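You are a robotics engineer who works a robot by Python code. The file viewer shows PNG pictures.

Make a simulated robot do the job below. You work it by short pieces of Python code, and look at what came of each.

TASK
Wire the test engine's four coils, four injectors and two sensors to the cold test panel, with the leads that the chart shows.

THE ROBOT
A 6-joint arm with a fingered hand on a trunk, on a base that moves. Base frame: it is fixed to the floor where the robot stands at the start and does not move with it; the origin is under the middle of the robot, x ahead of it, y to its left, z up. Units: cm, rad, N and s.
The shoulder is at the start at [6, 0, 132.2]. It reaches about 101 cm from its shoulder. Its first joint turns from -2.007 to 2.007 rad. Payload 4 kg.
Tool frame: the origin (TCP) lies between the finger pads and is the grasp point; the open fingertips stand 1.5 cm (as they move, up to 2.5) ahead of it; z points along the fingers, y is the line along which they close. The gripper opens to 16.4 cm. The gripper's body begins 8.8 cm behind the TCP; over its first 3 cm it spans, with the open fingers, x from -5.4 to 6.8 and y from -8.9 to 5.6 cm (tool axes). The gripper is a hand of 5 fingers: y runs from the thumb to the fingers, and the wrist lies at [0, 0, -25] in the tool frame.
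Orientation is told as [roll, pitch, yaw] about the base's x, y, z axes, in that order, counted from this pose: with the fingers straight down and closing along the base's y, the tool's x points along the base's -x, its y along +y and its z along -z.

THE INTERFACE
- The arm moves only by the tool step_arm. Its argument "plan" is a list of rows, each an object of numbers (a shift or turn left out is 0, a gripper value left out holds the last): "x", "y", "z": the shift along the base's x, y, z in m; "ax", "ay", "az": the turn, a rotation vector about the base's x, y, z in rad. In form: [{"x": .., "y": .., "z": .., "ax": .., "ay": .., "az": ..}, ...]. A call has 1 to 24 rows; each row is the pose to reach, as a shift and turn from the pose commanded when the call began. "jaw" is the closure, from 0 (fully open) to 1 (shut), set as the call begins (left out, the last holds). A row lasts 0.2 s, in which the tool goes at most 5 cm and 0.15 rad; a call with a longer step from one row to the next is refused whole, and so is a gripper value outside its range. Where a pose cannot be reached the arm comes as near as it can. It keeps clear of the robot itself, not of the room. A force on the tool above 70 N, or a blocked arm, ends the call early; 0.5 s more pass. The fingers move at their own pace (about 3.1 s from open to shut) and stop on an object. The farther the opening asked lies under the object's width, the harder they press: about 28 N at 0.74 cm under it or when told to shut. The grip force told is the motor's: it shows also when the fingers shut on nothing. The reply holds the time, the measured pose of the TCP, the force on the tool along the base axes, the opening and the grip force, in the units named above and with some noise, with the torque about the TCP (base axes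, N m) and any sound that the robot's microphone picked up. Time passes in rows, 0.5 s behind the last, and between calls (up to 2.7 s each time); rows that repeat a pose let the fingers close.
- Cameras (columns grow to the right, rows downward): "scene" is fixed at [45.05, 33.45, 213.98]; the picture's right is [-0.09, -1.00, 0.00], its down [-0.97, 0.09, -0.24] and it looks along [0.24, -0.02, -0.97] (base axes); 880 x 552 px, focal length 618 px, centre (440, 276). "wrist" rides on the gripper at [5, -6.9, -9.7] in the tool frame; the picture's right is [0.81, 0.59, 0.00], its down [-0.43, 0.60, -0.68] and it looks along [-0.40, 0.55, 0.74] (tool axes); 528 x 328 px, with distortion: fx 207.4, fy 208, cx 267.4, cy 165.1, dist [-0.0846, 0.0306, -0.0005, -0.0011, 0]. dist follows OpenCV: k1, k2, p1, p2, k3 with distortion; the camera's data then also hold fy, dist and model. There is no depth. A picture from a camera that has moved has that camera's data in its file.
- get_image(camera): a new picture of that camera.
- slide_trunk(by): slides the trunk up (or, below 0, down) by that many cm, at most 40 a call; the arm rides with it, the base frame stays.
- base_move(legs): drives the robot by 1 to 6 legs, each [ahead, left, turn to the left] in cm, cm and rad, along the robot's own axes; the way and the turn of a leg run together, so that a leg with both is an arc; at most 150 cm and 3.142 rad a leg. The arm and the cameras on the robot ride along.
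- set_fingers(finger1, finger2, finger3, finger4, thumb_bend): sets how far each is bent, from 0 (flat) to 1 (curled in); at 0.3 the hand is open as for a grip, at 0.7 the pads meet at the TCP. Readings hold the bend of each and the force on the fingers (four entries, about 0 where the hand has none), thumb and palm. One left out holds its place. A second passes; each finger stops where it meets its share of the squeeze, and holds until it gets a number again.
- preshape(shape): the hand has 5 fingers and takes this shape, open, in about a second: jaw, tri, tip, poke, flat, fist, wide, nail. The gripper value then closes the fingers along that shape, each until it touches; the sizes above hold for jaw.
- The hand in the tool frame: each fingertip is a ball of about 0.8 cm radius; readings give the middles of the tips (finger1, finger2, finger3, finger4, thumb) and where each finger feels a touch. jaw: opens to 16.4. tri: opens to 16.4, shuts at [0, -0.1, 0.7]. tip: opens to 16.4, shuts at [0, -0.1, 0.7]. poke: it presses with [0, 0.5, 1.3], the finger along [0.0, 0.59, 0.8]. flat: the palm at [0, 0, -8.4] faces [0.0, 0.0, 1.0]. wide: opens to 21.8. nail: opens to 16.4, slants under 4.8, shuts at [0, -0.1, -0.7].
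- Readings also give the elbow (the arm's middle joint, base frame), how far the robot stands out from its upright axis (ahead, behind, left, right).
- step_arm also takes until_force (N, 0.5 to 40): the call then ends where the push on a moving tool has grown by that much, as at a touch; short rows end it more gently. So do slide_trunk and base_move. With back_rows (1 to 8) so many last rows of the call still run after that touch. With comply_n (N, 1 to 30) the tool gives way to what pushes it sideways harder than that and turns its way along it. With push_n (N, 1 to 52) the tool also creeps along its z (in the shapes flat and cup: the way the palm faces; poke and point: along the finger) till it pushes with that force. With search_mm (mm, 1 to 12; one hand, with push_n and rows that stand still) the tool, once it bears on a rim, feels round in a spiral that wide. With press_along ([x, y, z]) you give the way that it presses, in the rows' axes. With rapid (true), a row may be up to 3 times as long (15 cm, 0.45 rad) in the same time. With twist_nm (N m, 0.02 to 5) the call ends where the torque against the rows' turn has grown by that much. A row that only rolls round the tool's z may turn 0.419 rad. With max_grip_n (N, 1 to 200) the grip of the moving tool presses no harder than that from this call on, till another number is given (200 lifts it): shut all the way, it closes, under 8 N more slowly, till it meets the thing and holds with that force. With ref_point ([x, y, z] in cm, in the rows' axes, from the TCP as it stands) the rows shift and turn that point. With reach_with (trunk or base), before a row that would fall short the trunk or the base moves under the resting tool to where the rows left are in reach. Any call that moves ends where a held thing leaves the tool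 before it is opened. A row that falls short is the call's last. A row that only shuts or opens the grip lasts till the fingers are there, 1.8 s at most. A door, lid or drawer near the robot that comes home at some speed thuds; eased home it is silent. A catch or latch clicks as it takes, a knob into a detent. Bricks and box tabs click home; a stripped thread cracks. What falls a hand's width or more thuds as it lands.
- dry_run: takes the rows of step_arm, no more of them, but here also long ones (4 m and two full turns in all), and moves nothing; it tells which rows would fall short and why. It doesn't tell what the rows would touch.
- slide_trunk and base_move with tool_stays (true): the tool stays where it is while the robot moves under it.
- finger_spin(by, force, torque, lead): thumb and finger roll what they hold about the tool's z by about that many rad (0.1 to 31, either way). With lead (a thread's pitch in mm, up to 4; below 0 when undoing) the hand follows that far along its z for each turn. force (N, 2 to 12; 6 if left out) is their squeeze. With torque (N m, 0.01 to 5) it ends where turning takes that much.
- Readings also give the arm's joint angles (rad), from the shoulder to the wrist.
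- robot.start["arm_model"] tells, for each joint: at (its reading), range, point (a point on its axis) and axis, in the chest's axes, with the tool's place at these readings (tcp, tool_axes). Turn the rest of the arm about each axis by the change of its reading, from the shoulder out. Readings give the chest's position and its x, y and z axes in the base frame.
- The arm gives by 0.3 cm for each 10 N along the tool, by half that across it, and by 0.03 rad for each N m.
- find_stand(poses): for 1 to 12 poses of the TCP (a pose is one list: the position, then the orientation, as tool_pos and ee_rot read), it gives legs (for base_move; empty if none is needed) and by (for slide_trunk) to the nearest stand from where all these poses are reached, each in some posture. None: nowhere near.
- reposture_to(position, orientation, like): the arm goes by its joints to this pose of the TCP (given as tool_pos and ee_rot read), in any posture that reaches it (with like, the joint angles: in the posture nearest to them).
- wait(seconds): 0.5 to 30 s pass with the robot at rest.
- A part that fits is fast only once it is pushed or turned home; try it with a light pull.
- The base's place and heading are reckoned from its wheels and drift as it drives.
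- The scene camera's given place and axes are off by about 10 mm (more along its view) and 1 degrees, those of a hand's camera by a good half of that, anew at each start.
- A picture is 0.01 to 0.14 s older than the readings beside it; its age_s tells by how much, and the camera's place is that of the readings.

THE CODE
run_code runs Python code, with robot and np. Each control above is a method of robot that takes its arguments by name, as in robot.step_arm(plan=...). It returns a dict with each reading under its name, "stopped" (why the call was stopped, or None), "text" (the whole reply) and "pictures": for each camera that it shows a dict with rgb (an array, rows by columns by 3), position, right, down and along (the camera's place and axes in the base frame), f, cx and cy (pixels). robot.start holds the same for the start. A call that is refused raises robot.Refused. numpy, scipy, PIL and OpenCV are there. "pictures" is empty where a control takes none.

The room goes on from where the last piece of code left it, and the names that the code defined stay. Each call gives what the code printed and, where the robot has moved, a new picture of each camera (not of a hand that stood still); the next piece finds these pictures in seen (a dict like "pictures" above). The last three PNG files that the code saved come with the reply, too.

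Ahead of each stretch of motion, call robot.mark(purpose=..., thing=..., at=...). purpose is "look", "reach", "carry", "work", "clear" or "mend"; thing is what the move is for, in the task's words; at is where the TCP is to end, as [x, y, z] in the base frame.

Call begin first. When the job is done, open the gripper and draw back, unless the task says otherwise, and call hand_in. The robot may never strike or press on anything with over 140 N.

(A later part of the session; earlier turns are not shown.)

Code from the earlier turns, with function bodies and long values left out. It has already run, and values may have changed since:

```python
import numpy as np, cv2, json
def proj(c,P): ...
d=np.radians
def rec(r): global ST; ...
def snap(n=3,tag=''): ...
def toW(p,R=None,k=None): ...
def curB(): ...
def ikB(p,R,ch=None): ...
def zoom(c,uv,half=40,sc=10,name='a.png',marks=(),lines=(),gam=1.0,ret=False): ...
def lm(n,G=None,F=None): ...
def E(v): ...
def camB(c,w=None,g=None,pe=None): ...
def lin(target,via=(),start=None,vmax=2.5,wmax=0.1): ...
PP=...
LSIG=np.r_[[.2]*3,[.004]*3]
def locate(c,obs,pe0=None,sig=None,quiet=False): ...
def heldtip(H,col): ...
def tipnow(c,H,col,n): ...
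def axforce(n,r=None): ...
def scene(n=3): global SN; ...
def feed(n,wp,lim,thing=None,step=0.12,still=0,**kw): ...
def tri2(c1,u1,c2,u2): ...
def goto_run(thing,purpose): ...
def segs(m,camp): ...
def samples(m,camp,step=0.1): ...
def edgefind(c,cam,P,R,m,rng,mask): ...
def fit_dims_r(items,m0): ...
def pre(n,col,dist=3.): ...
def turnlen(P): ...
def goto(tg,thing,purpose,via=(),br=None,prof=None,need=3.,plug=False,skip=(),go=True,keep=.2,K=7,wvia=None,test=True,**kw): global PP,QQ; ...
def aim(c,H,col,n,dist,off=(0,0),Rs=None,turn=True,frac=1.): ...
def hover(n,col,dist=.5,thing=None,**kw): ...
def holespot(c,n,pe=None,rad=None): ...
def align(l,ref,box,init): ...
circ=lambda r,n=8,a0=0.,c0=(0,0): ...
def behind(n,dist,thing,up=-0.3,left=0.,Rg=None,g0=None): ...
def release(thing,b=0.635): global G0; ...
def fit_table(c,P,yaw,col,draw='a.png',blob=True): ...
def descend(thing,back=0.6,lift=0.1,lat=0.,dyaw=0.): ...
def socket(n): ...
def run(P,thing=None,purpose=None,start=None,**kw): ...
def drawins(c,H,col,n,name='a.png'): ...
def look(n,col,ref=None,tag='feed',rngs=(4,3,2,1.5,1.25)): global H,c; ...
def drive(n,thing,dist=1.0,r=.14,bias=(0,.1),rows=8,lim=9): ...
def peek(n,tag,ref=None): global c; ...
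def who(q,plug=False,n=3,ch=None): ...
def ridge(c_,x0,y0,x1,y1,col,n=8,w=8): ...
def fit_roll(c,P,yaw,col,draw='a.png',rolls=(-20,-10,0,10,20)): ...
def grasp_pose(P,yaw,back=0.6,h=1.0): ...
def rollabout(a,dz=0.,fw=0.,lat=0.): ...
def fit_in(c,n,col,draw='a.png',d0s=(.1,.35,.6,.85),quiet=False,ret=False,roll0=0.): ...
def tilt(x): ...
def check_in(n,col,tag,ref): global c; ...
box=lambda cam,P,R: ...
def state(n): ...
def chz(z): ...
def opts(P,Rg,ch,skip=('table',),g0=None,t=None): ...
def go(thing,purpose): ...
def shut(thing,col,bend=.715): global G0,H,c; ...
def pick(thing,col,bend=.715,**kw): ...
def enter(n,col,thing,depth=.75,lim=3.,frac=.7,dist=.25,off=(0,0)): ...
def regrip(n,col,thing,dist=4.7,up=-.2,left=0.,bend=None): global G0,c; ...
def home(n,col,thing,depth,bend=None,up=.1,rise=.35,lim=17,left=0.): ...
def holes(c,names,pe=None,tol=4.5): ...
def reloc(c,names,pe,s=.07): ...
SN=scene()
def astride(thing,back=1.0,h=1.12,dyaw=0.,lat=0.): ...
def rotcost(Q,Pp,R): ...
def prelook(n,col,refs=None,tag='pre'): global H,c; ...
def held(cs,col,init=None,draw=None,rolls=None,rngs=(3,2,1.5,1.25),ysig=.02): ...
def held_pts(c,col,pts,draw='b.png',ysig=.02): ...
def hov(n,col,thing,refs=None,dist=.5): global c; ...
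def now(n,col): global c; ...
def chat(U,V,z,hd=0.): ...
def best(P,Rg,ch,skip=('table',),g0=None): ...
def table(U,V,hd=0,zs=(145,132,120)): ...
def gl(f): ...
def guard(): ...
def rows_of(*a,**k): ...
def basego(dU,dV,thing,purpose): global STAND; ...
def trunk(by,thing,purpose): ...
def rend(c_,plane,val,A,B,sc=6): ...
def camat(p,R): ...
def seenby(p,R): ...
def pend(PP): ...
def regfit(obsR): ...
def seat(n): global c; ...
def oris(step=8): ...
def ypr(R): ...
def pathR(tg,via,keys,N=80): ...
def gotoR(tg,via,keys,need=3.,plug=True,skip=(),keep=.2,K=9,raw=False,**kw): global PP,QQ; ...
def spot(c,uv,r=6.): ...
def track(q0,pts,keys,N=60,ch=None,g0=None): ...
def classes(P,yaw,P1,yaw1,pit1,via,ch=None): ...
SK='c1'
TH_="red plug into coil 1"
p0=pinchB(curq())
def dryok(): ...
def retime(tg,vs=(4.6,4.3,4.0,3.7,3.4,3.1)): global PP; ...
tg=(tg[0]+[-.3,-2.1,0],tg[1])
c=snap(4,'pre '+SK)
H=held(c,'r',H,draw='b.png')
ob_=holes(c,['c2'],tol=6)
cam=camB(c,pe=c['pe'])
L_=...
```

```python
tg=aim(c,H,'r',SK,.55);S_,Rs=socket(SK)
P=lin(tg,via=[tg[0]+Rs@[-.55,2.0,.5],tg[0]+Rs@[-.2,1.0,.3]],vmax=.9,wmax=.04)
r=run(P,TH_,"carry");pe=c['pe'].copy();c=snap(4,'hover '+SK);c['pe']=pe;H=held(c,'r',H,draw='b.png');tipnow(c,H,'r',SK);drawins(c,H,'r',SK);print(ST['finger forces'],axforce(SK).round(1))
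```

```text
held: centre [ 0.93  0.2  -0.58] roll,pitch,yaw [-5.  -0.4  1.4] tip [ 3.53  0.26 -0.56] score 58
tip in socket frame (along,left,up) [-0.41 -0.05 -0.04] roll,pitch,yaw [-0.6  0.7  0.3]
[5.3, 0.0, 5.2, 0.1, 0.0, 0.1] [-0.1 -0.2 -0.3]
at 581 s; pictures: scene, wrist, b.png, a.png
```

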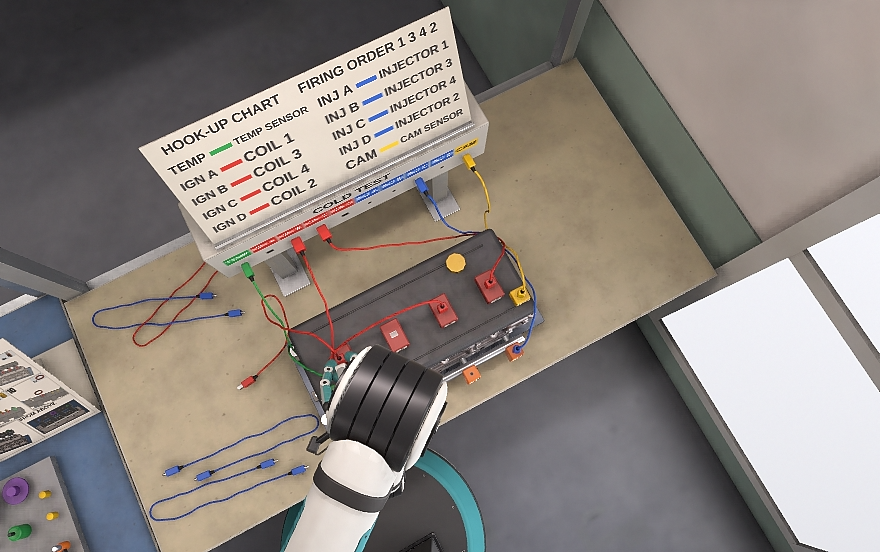

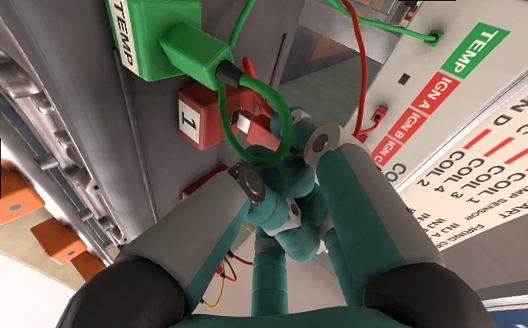

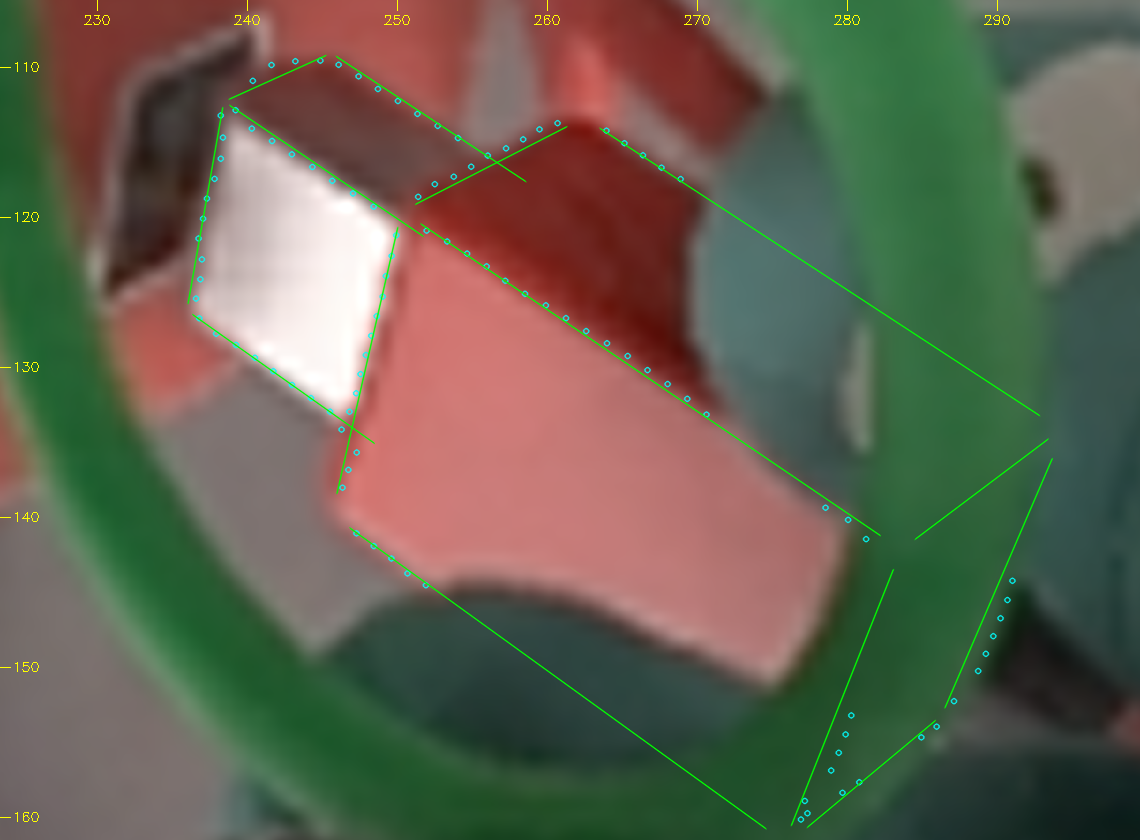

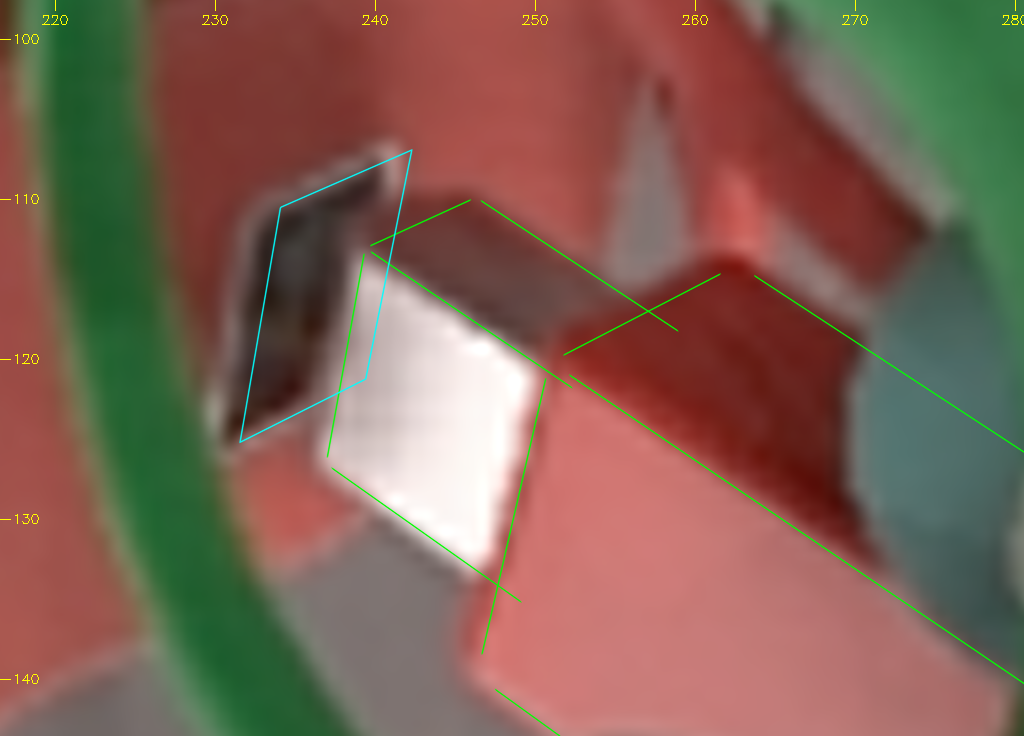

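```python
def nudge(n,duv,s=.07):
    pe=c['pe'].copy();locate(c,{n:proj(camB(c,pe=pe),lm(n))+np.array(duv,float)},pe,sig=np.r_[[s]*3,LSIG[3:]],quiet=True)
nudge(SK,(-1.4,0.));tipnow(c,H,'r',SK)
enter(SK,'r',TH_,depth=.8,lim=3.5);now(SK,'r')
```

```text
tip in socket frame (along,left,up) [-0.47 -0.06 -0.1 ] roll,pitch,yaw [-0.6  0.8  0.3]
to target [ 0.29 -0.11  0.03] force [-1.5 -0.2  0.6] fingers [5.5, 5.3] stopped in row 8: the force on the tool 
tip in socket frame (along,left,up) [ 0.05 -0.01  0.07] roll,pitch,yaw [-0.2  0.1  0.1]
at 583 s; pictures: scene, wrist, a.png
```

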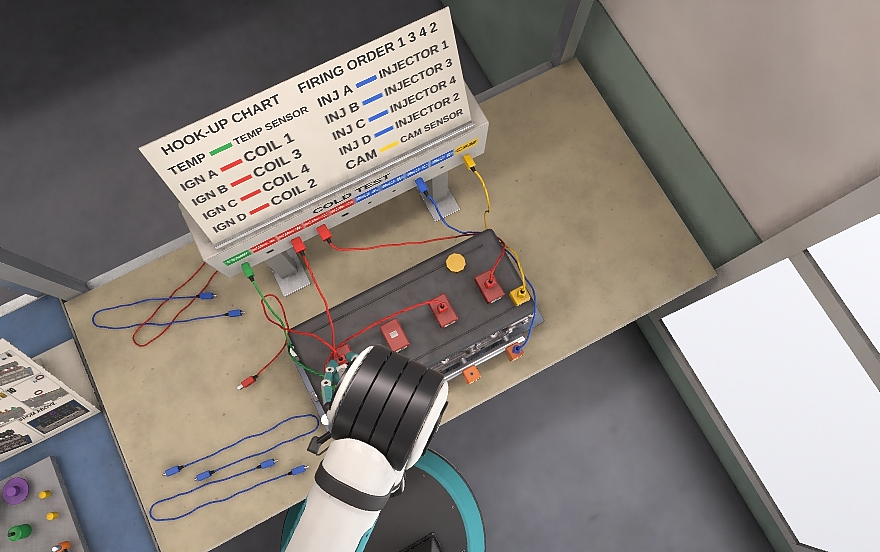

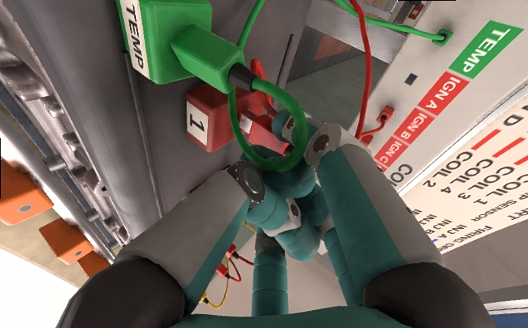

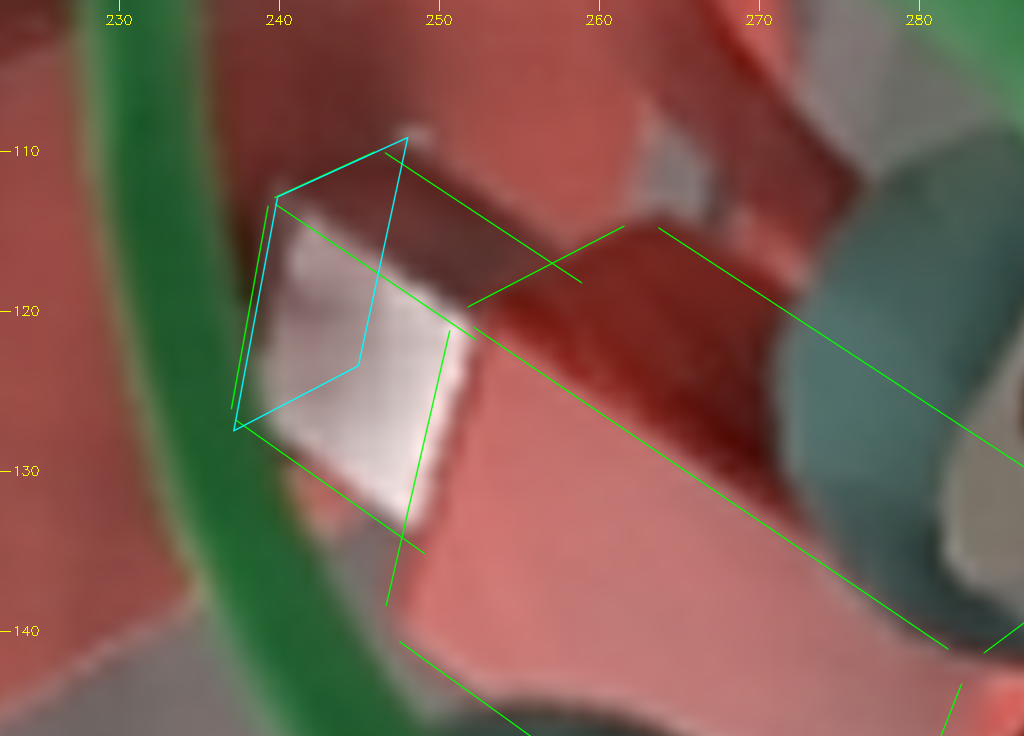

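```python
pe=c['pe'].copy(); c=snap(10,'rim c1'); c['pe']=pe; zoom(c,(246,120),(20,16),26,'a.png',gam=.55); H2=held(c,'r',H,draw='b.png'); tipnow(c,H2,'r',SK); state(SK)
```

```text
held: centre [ 0.95  0.2  -0.63] roll,pitch,yaw [-6.   0.6  1.5] tip [ 3.55  0.27 -0.65] score 57
tip in socket frame (along,left,up) [-0.02  0.03 -0.1 ] roll,pitch,yaw [-1.2  1.1  0.3]
touch [[-3.59, -1.1, 0.51], [-3.59, 0.66, 0.66]] hand centre [-3.45 -0.41  0.64]
at 583 s; pictures: a.png, b.png
```

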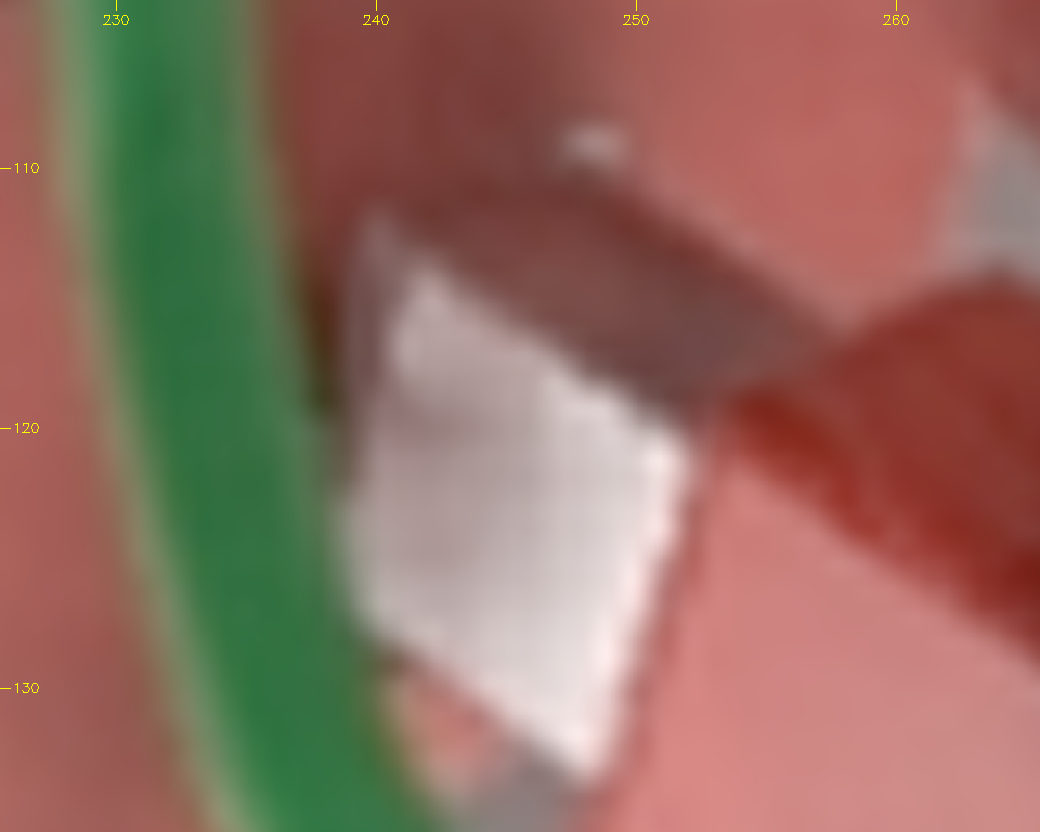

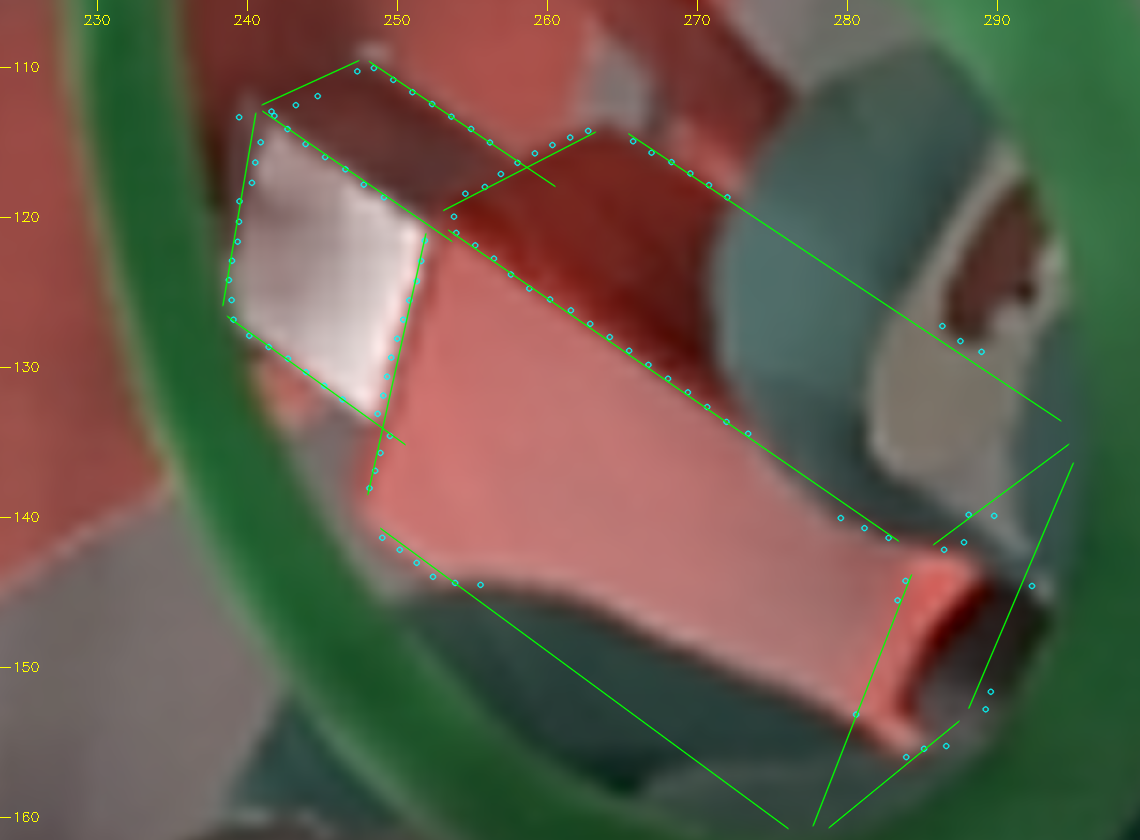

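```python
r=feed(SK,[(-.08,-.03,.07),(-.05,-.07,.16),(.3,-.07,.17),(.75,-.07,.17)],4.,TH_);H0=H;now(SK,'r')
```

```text
moved [0.2  0.05 0.09] force [-1.7  0.4 -0.3] fingers 5.1 5.2 ['stopped in row 6: the force on the tool changed by as much as was asked; the commanded pos']
tip in socket frame (along,left,up) [ 0.18 -0.03  0.2 ] roll,pitch,yaw [-0.1  0.3  0.1]
at 585 s; pictures: scene, wrist, a.png
```

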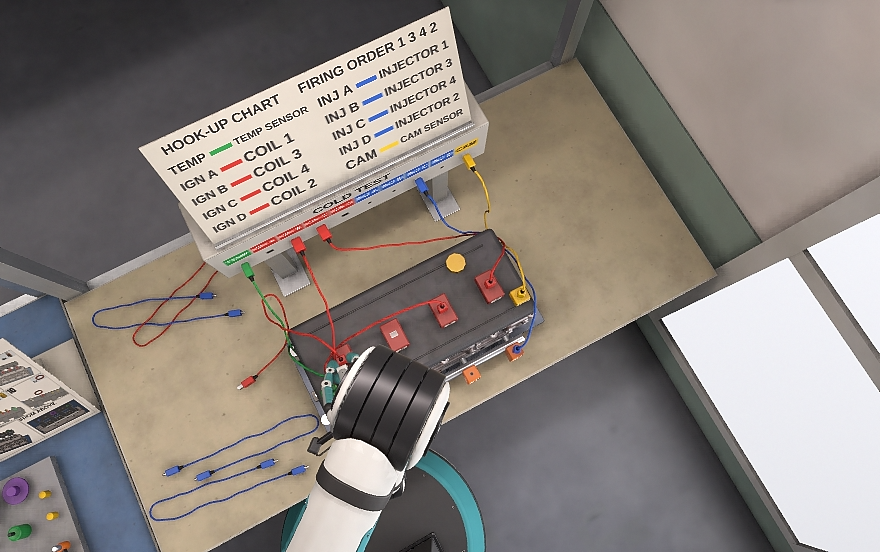

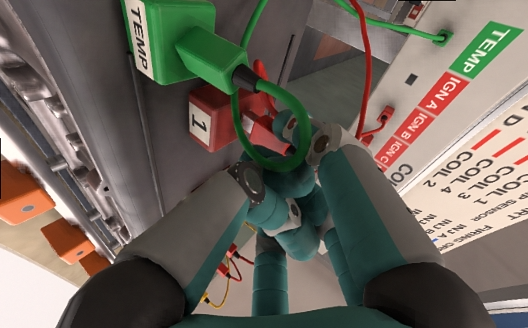

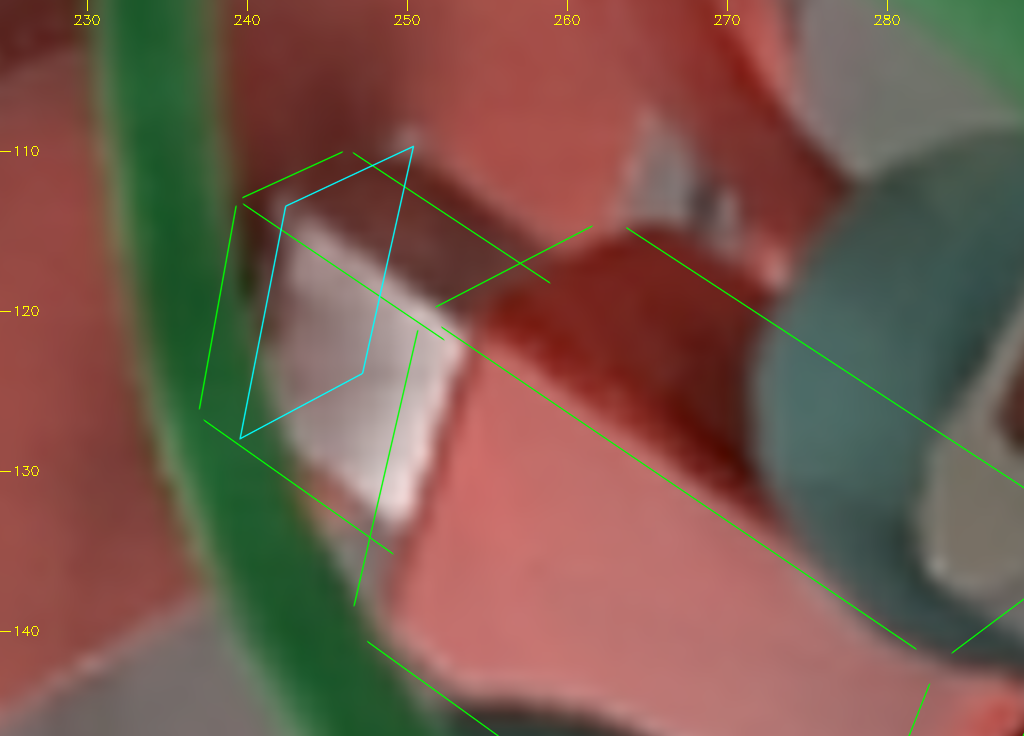

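```python
pe=c['pe'].copy();c=snap(10,'rim c1');c['pe']=pe;zoom(c,(246,120),(20,16),26,'a.png',gam=.55);H2=held(c,'r',H2,draw='b.png');tipnow(c,H2,'r',SK);state(SK);x=fit_in(c,SK,'r',d0s=(0,.2),draw=None);print(ST['finger forces'],axforce(SK).round(1))
```

```text
held: centre [ 0.93  0.2  -0.69] roll,pitch,yaw [-7.   0.1  0.8] tip [ 3.53  0.24 -0.69] score 52
tip in socket frame (along,left,up) [ 0.05 -0.01 -0.04] roll,pitch,yaw [-2.1  0.8 -0.5]
touch [[-3.52, -1.18, 0.62], [-3.46, 0.77, 0.75]] hand centre [-3.33 -0.42  0.77]
rim c1 depth 0.28 roll,pitch,yaw [-3.8 -8.3 -5.2] off [ 0. -0.] pinch on plug [-0.99 -0.6   1.14] score 37
[5.1, 0.1, 5.2, 0.0, 0.1, 0.1] [-1.7  0.4 -0.3]
at 585 s; pictures: a.png, b.png
```

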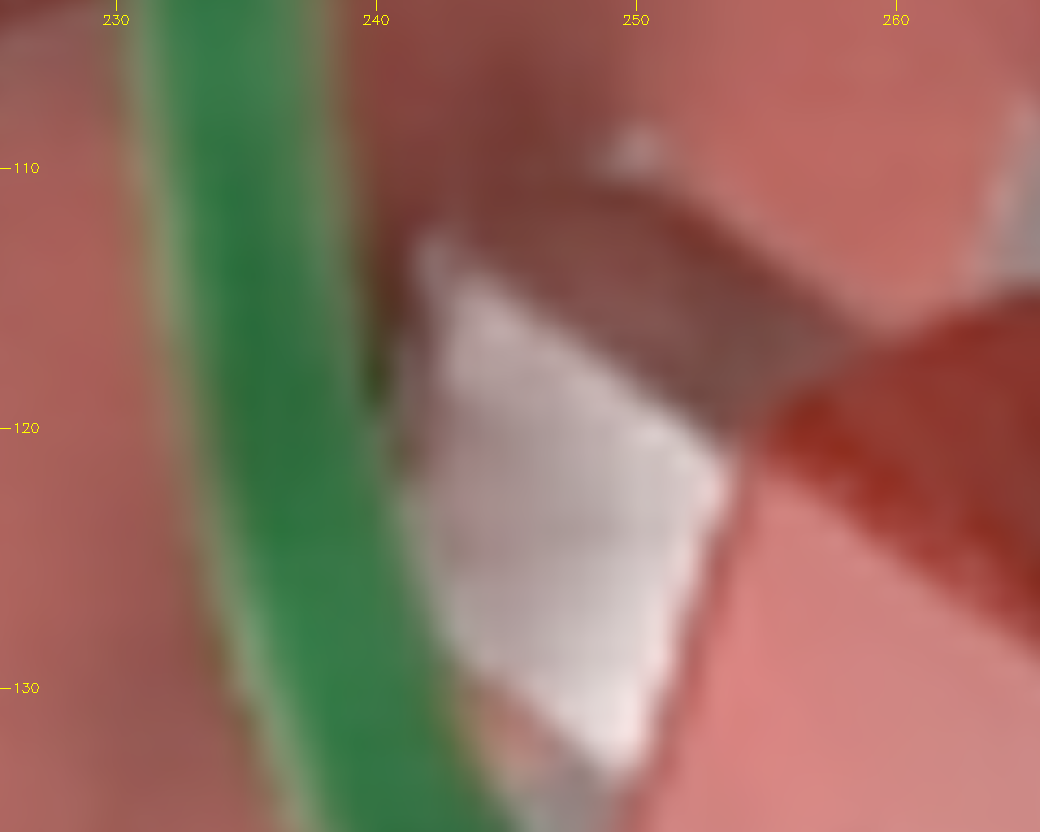

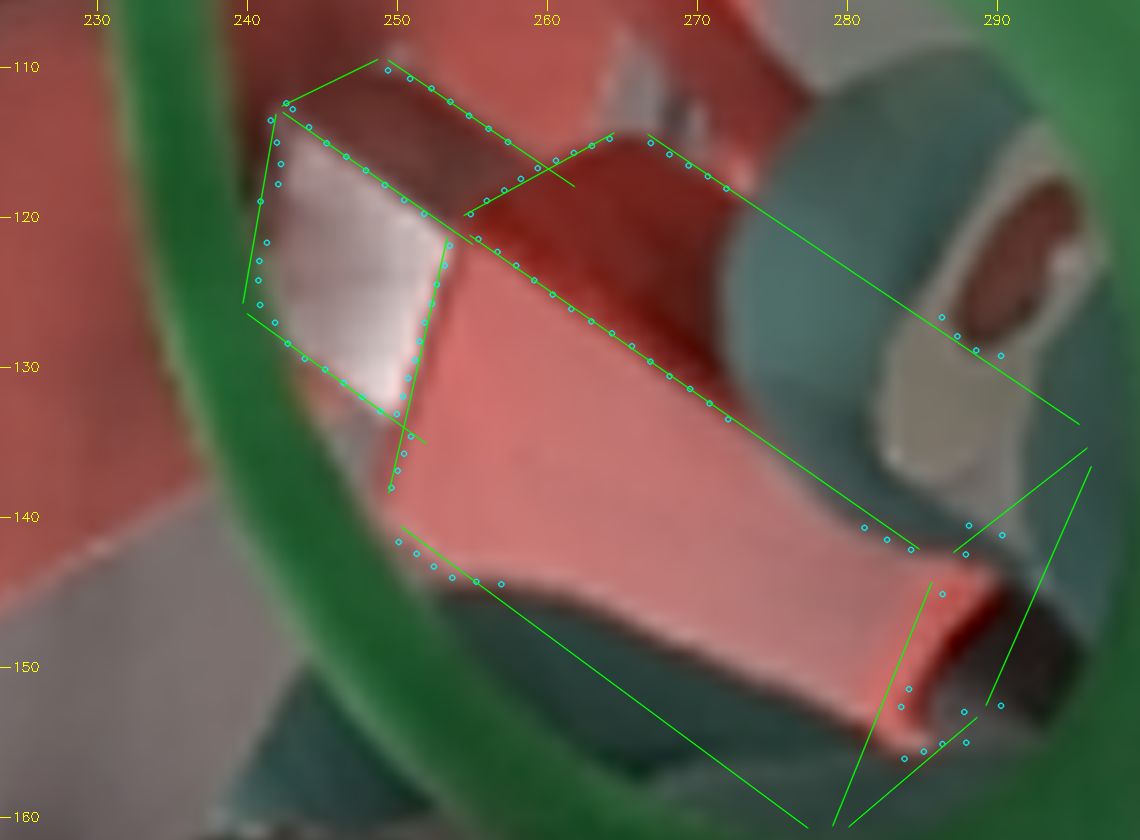

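```python
def wiggle(n,col,Hh,steps,force,thing):
    """steps: (left,up,roll deg) about the plug's tip, while creeping along the socket's axis"""
    p0,R0=curB();Rs=socket(n)[1];t=heldtip(Hh,col)[0];tip=p0+R0@t;dv=toW(Rs[:,0])-toW(np.zeros(3));P=[]
    for l,u,a in steps:
        R=E(Rs[:,0]*d(a))@R0;P.append((tip+Rs@[0,l,u]-R@t,R))
    robot.mark(purpose="work",thing=thing,at=[float(v) for v in toW(P[-1][0]+Rs[:,0]*.6)])
    r=rec(robot.step_arm(plan=rows_of(P,(p0,R0)),push_n=force,press_along=[float(v) for v in dv]))
    print('moved',(Rs.T@(curB()[0]+curB()[1]@t-tip)).round(2),'force',axforce(n).round(1),'fingers',r['finger forces'][0:3:2],[l[:100] for l in r['text'].split('\n') if 'stopped' in l or 'heard' in l]);return r
r=wiggle(SK,'r',H2,[(0,0,1.5),(-.04,0,3),(-.12,0,3),(-.12,-.08,3),(0,-.1,3),(.08,-.06,3),(.06,.04,3),(-.04,.04,3),(-.04,0,3),(-.04,0,3)],3.,TH_)
pe=c['pe'].copy();c=snap(6,'rim c1');c['pe']=pe;zoom(c,(250,122),(20,16),26,'a.png',gam=.55);H2=held(c,'r',H2,draw='b.png');tipnow(c,H2,'r',SK)
```

```text
moved [-0.09 -0.18  0.07] force [-2.2  0.6  0.7] fingers [5.4, 5.7] []
held: centre [ 0.98  0.2  -0.71] roll,pitch,yaw [-6.5 -2.9  0. ] tip [ 3.58  0.2  -0.57] score 59
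tip in socket frame (along,left,up) [ 0.06 -0.12  0.05] roll,pitch,yaw [ 1.2 -2.2 -1.8]
at 587 s; pictures: scene, wrist, a.png, b.png
```

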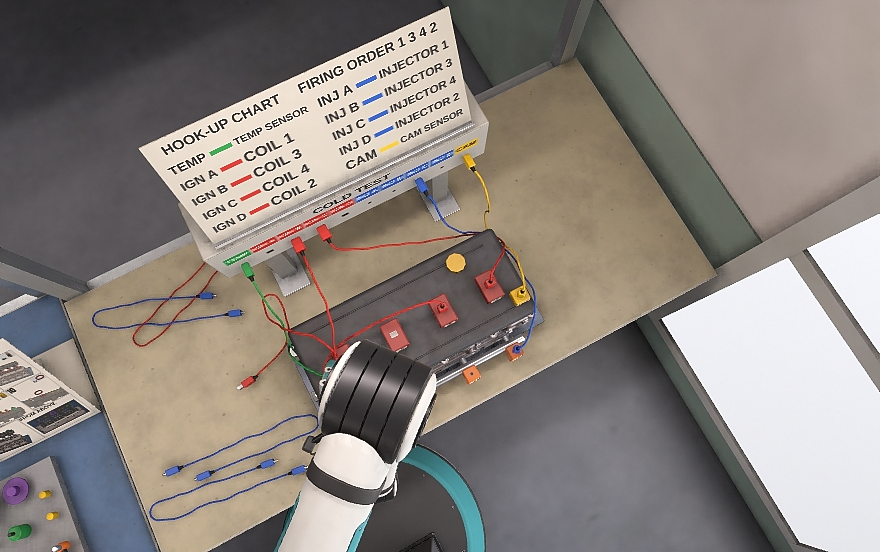

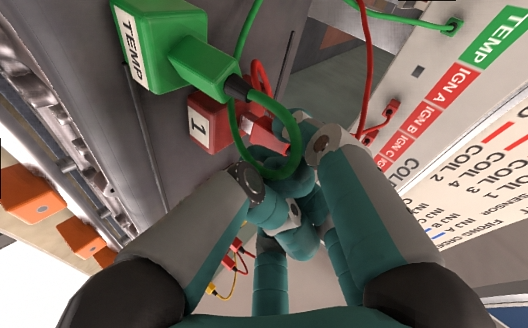

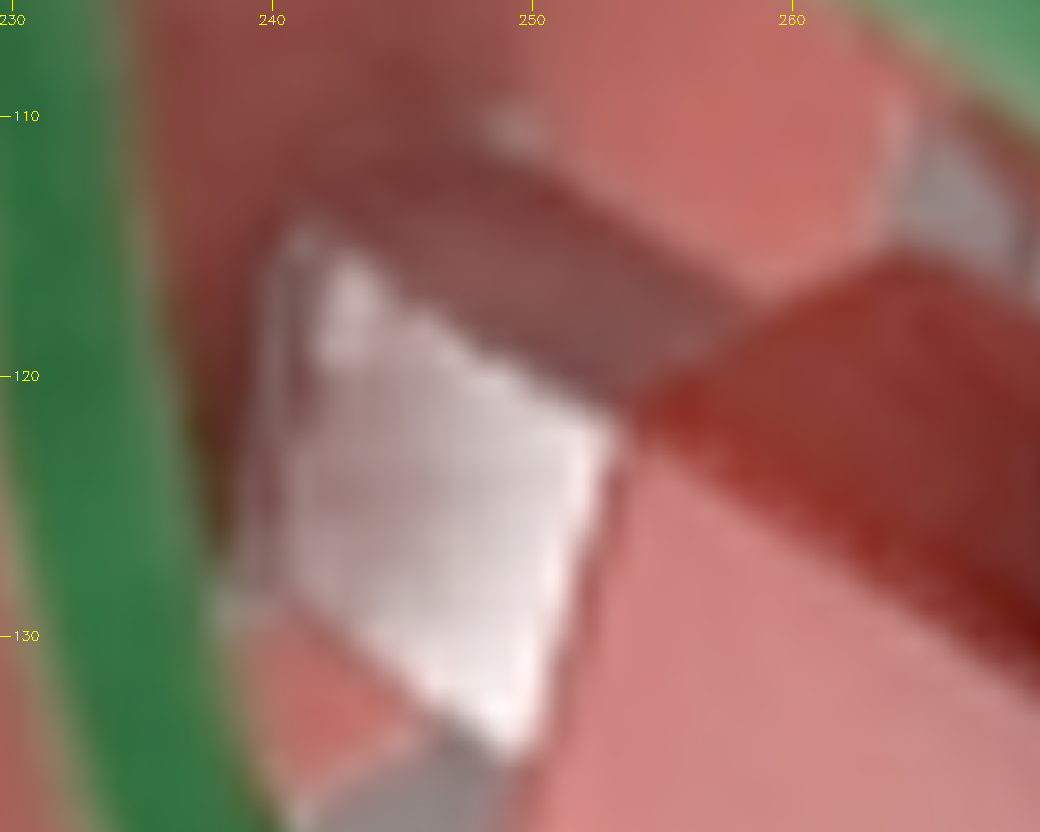

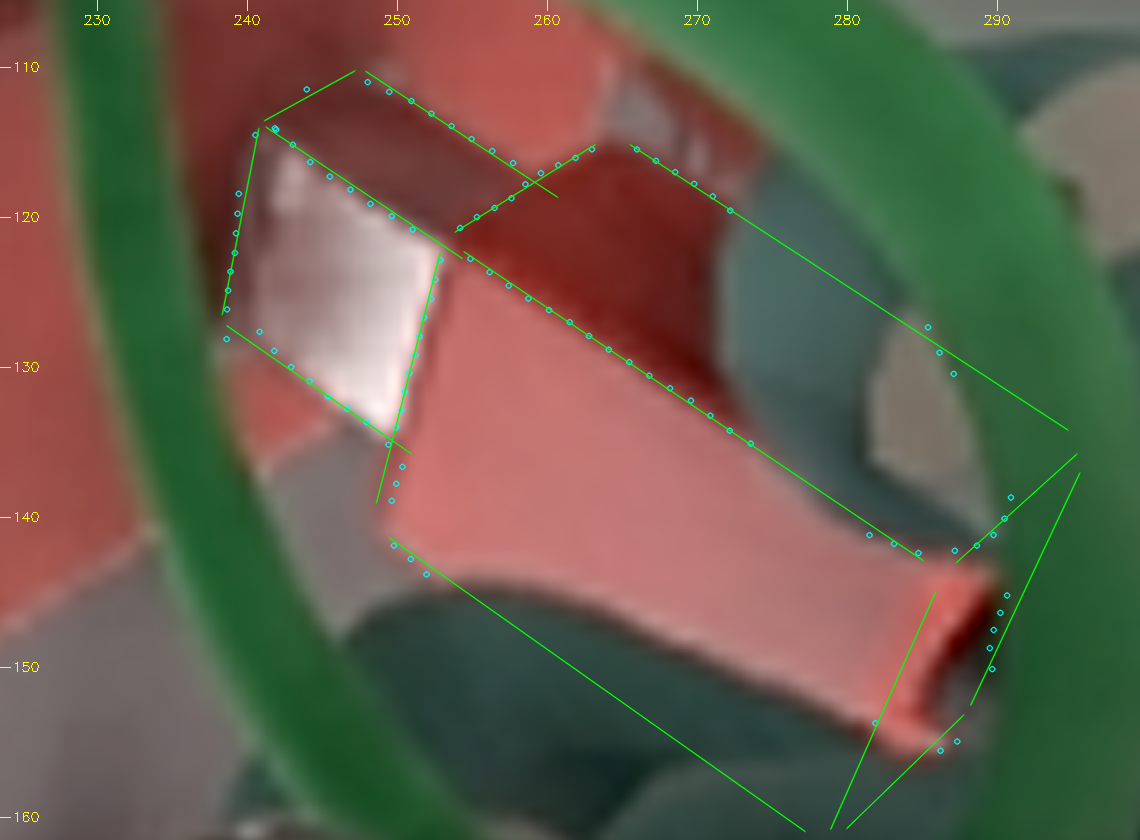

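```python
r=feed(SK,[(-.55,.05,0)],5,TH_,step=.3)
pe=c['pe'].copy();c=snap(8,'hover c1');c['pe']=pe;H=held(c,'r',H,draw='b.png');tipnow(c,H,'r',SK);drawins(c,H,'r',SK);zoom(c,(244,120),(20,16),26,'c.png',gam=.55)
```

```text
moved [-0.47  0.09 -0.09] force [ 0.1  0.7 -0.3] fingers 5.0 5.0 []
held: centre [ 0.93  0.2  -0.55] roll,pitch,yaw [-7.5 -1.6  2.2] tip [ 3.53  0.3  -0.48] score 55
tip in socket frame (along,left,up) [-0.4  -0.04  0.19] roll,pitch,yaw [ 0.3 -1.4  0.5]
at 588 s; pictures: scene, wrist, b.png, a.png, c.png
```

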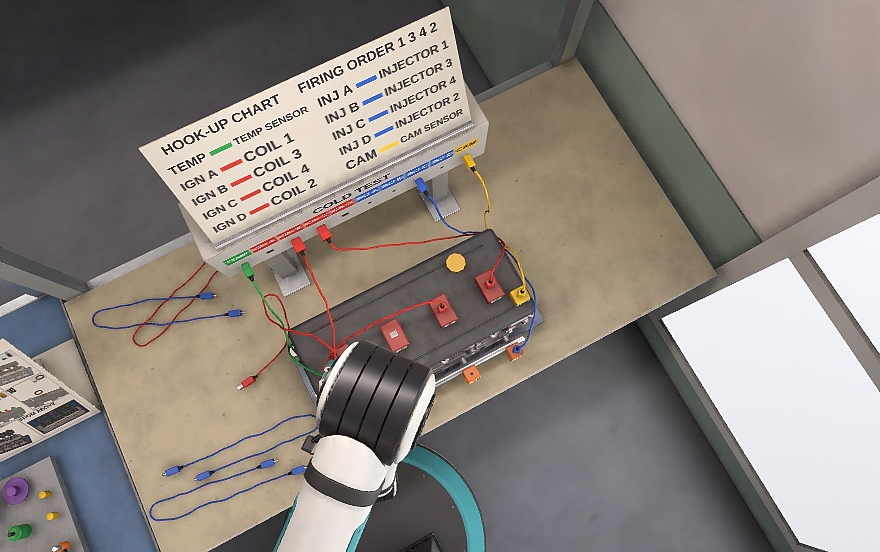

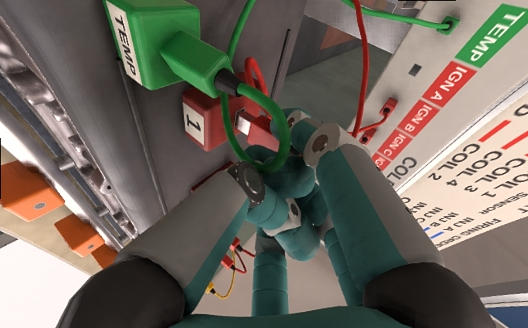

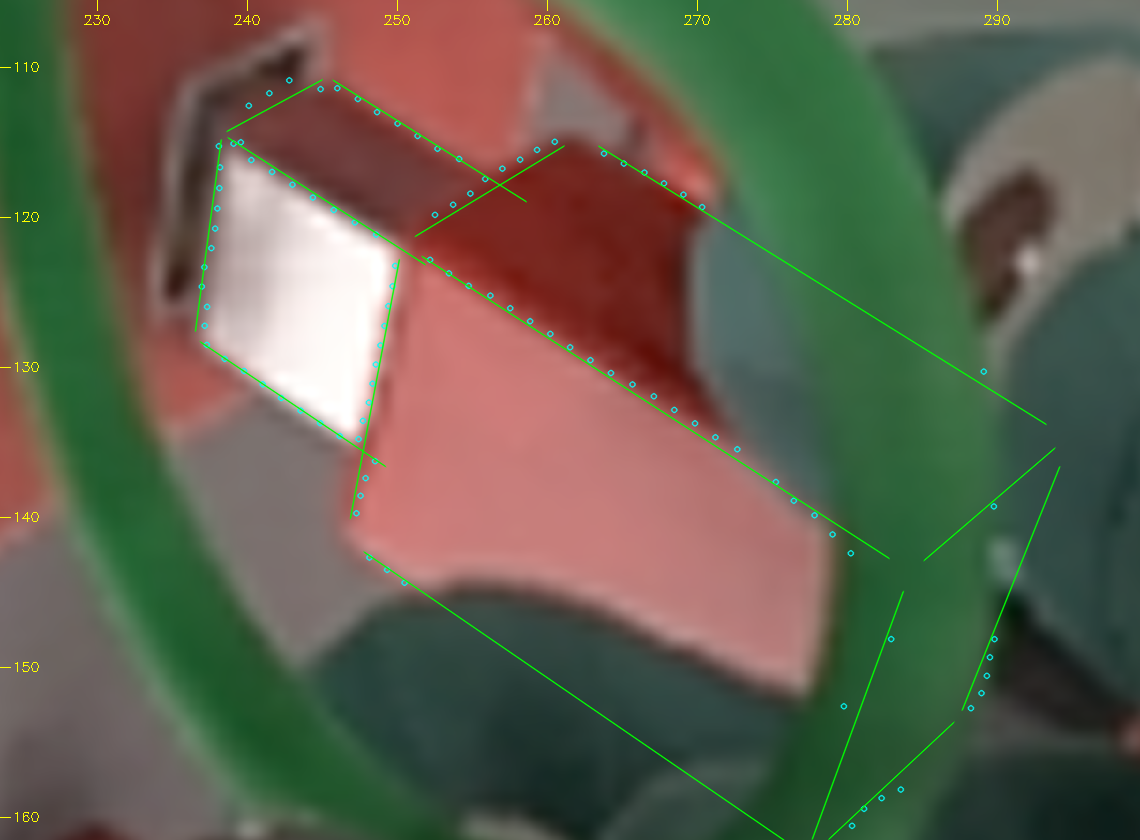

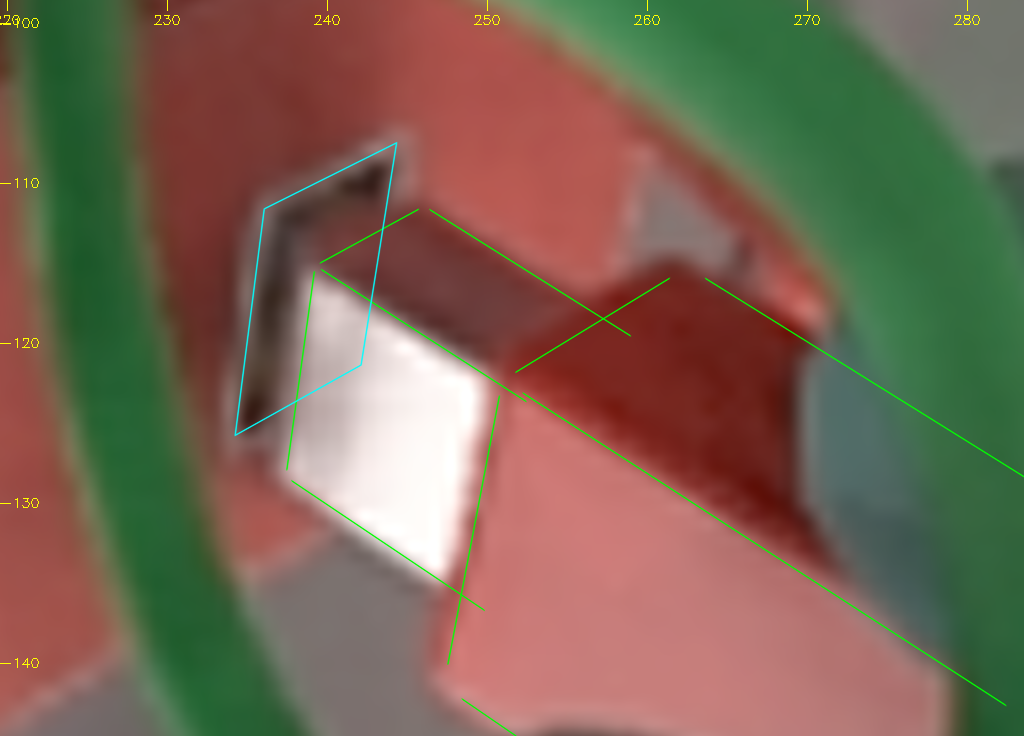

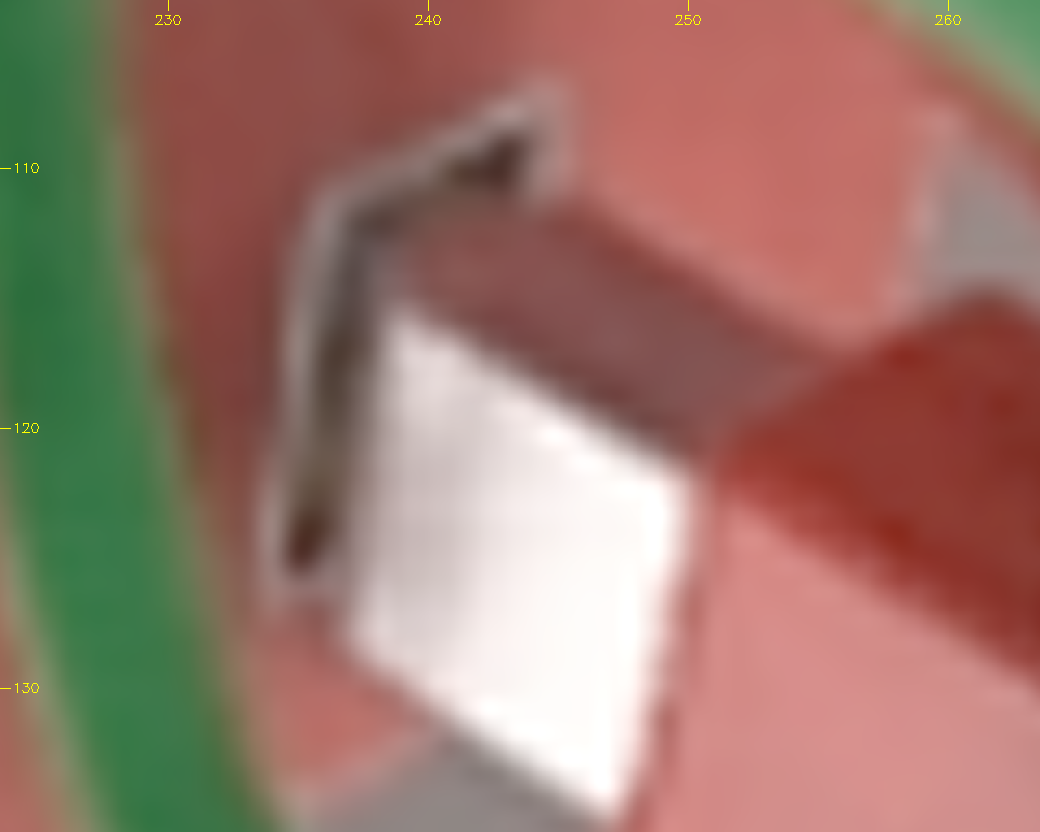

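```python
r=feed(SK,[(0,-.15,-.02),(.05,-.15,-.02),(.5,-.15,0),(1.15,-.15,.04)],4.5,TH_)
pe=c['pe'].copy();c=snap(6,'in c1');c['pe']=pe;zoom(c,(250,122),(20,16),26,'a.png',gam=.55);tipnow(c,H,'r',SK)
```

```text
moved [ 0.44 -0.15 -0.01] force [-2.3  0.7 -0.8] fingers 5.4 5.4 ['stopped in row 9: the force on the tool changed by as much as was asked; the commanded pos']
tip in socket frame (along,left,up) [ 0.05 -0.14  0.23] roll,pitch,yaw [ 0.3 -1.3  0.5]
at 590 s; pictures: scene, wrist, a.png
```

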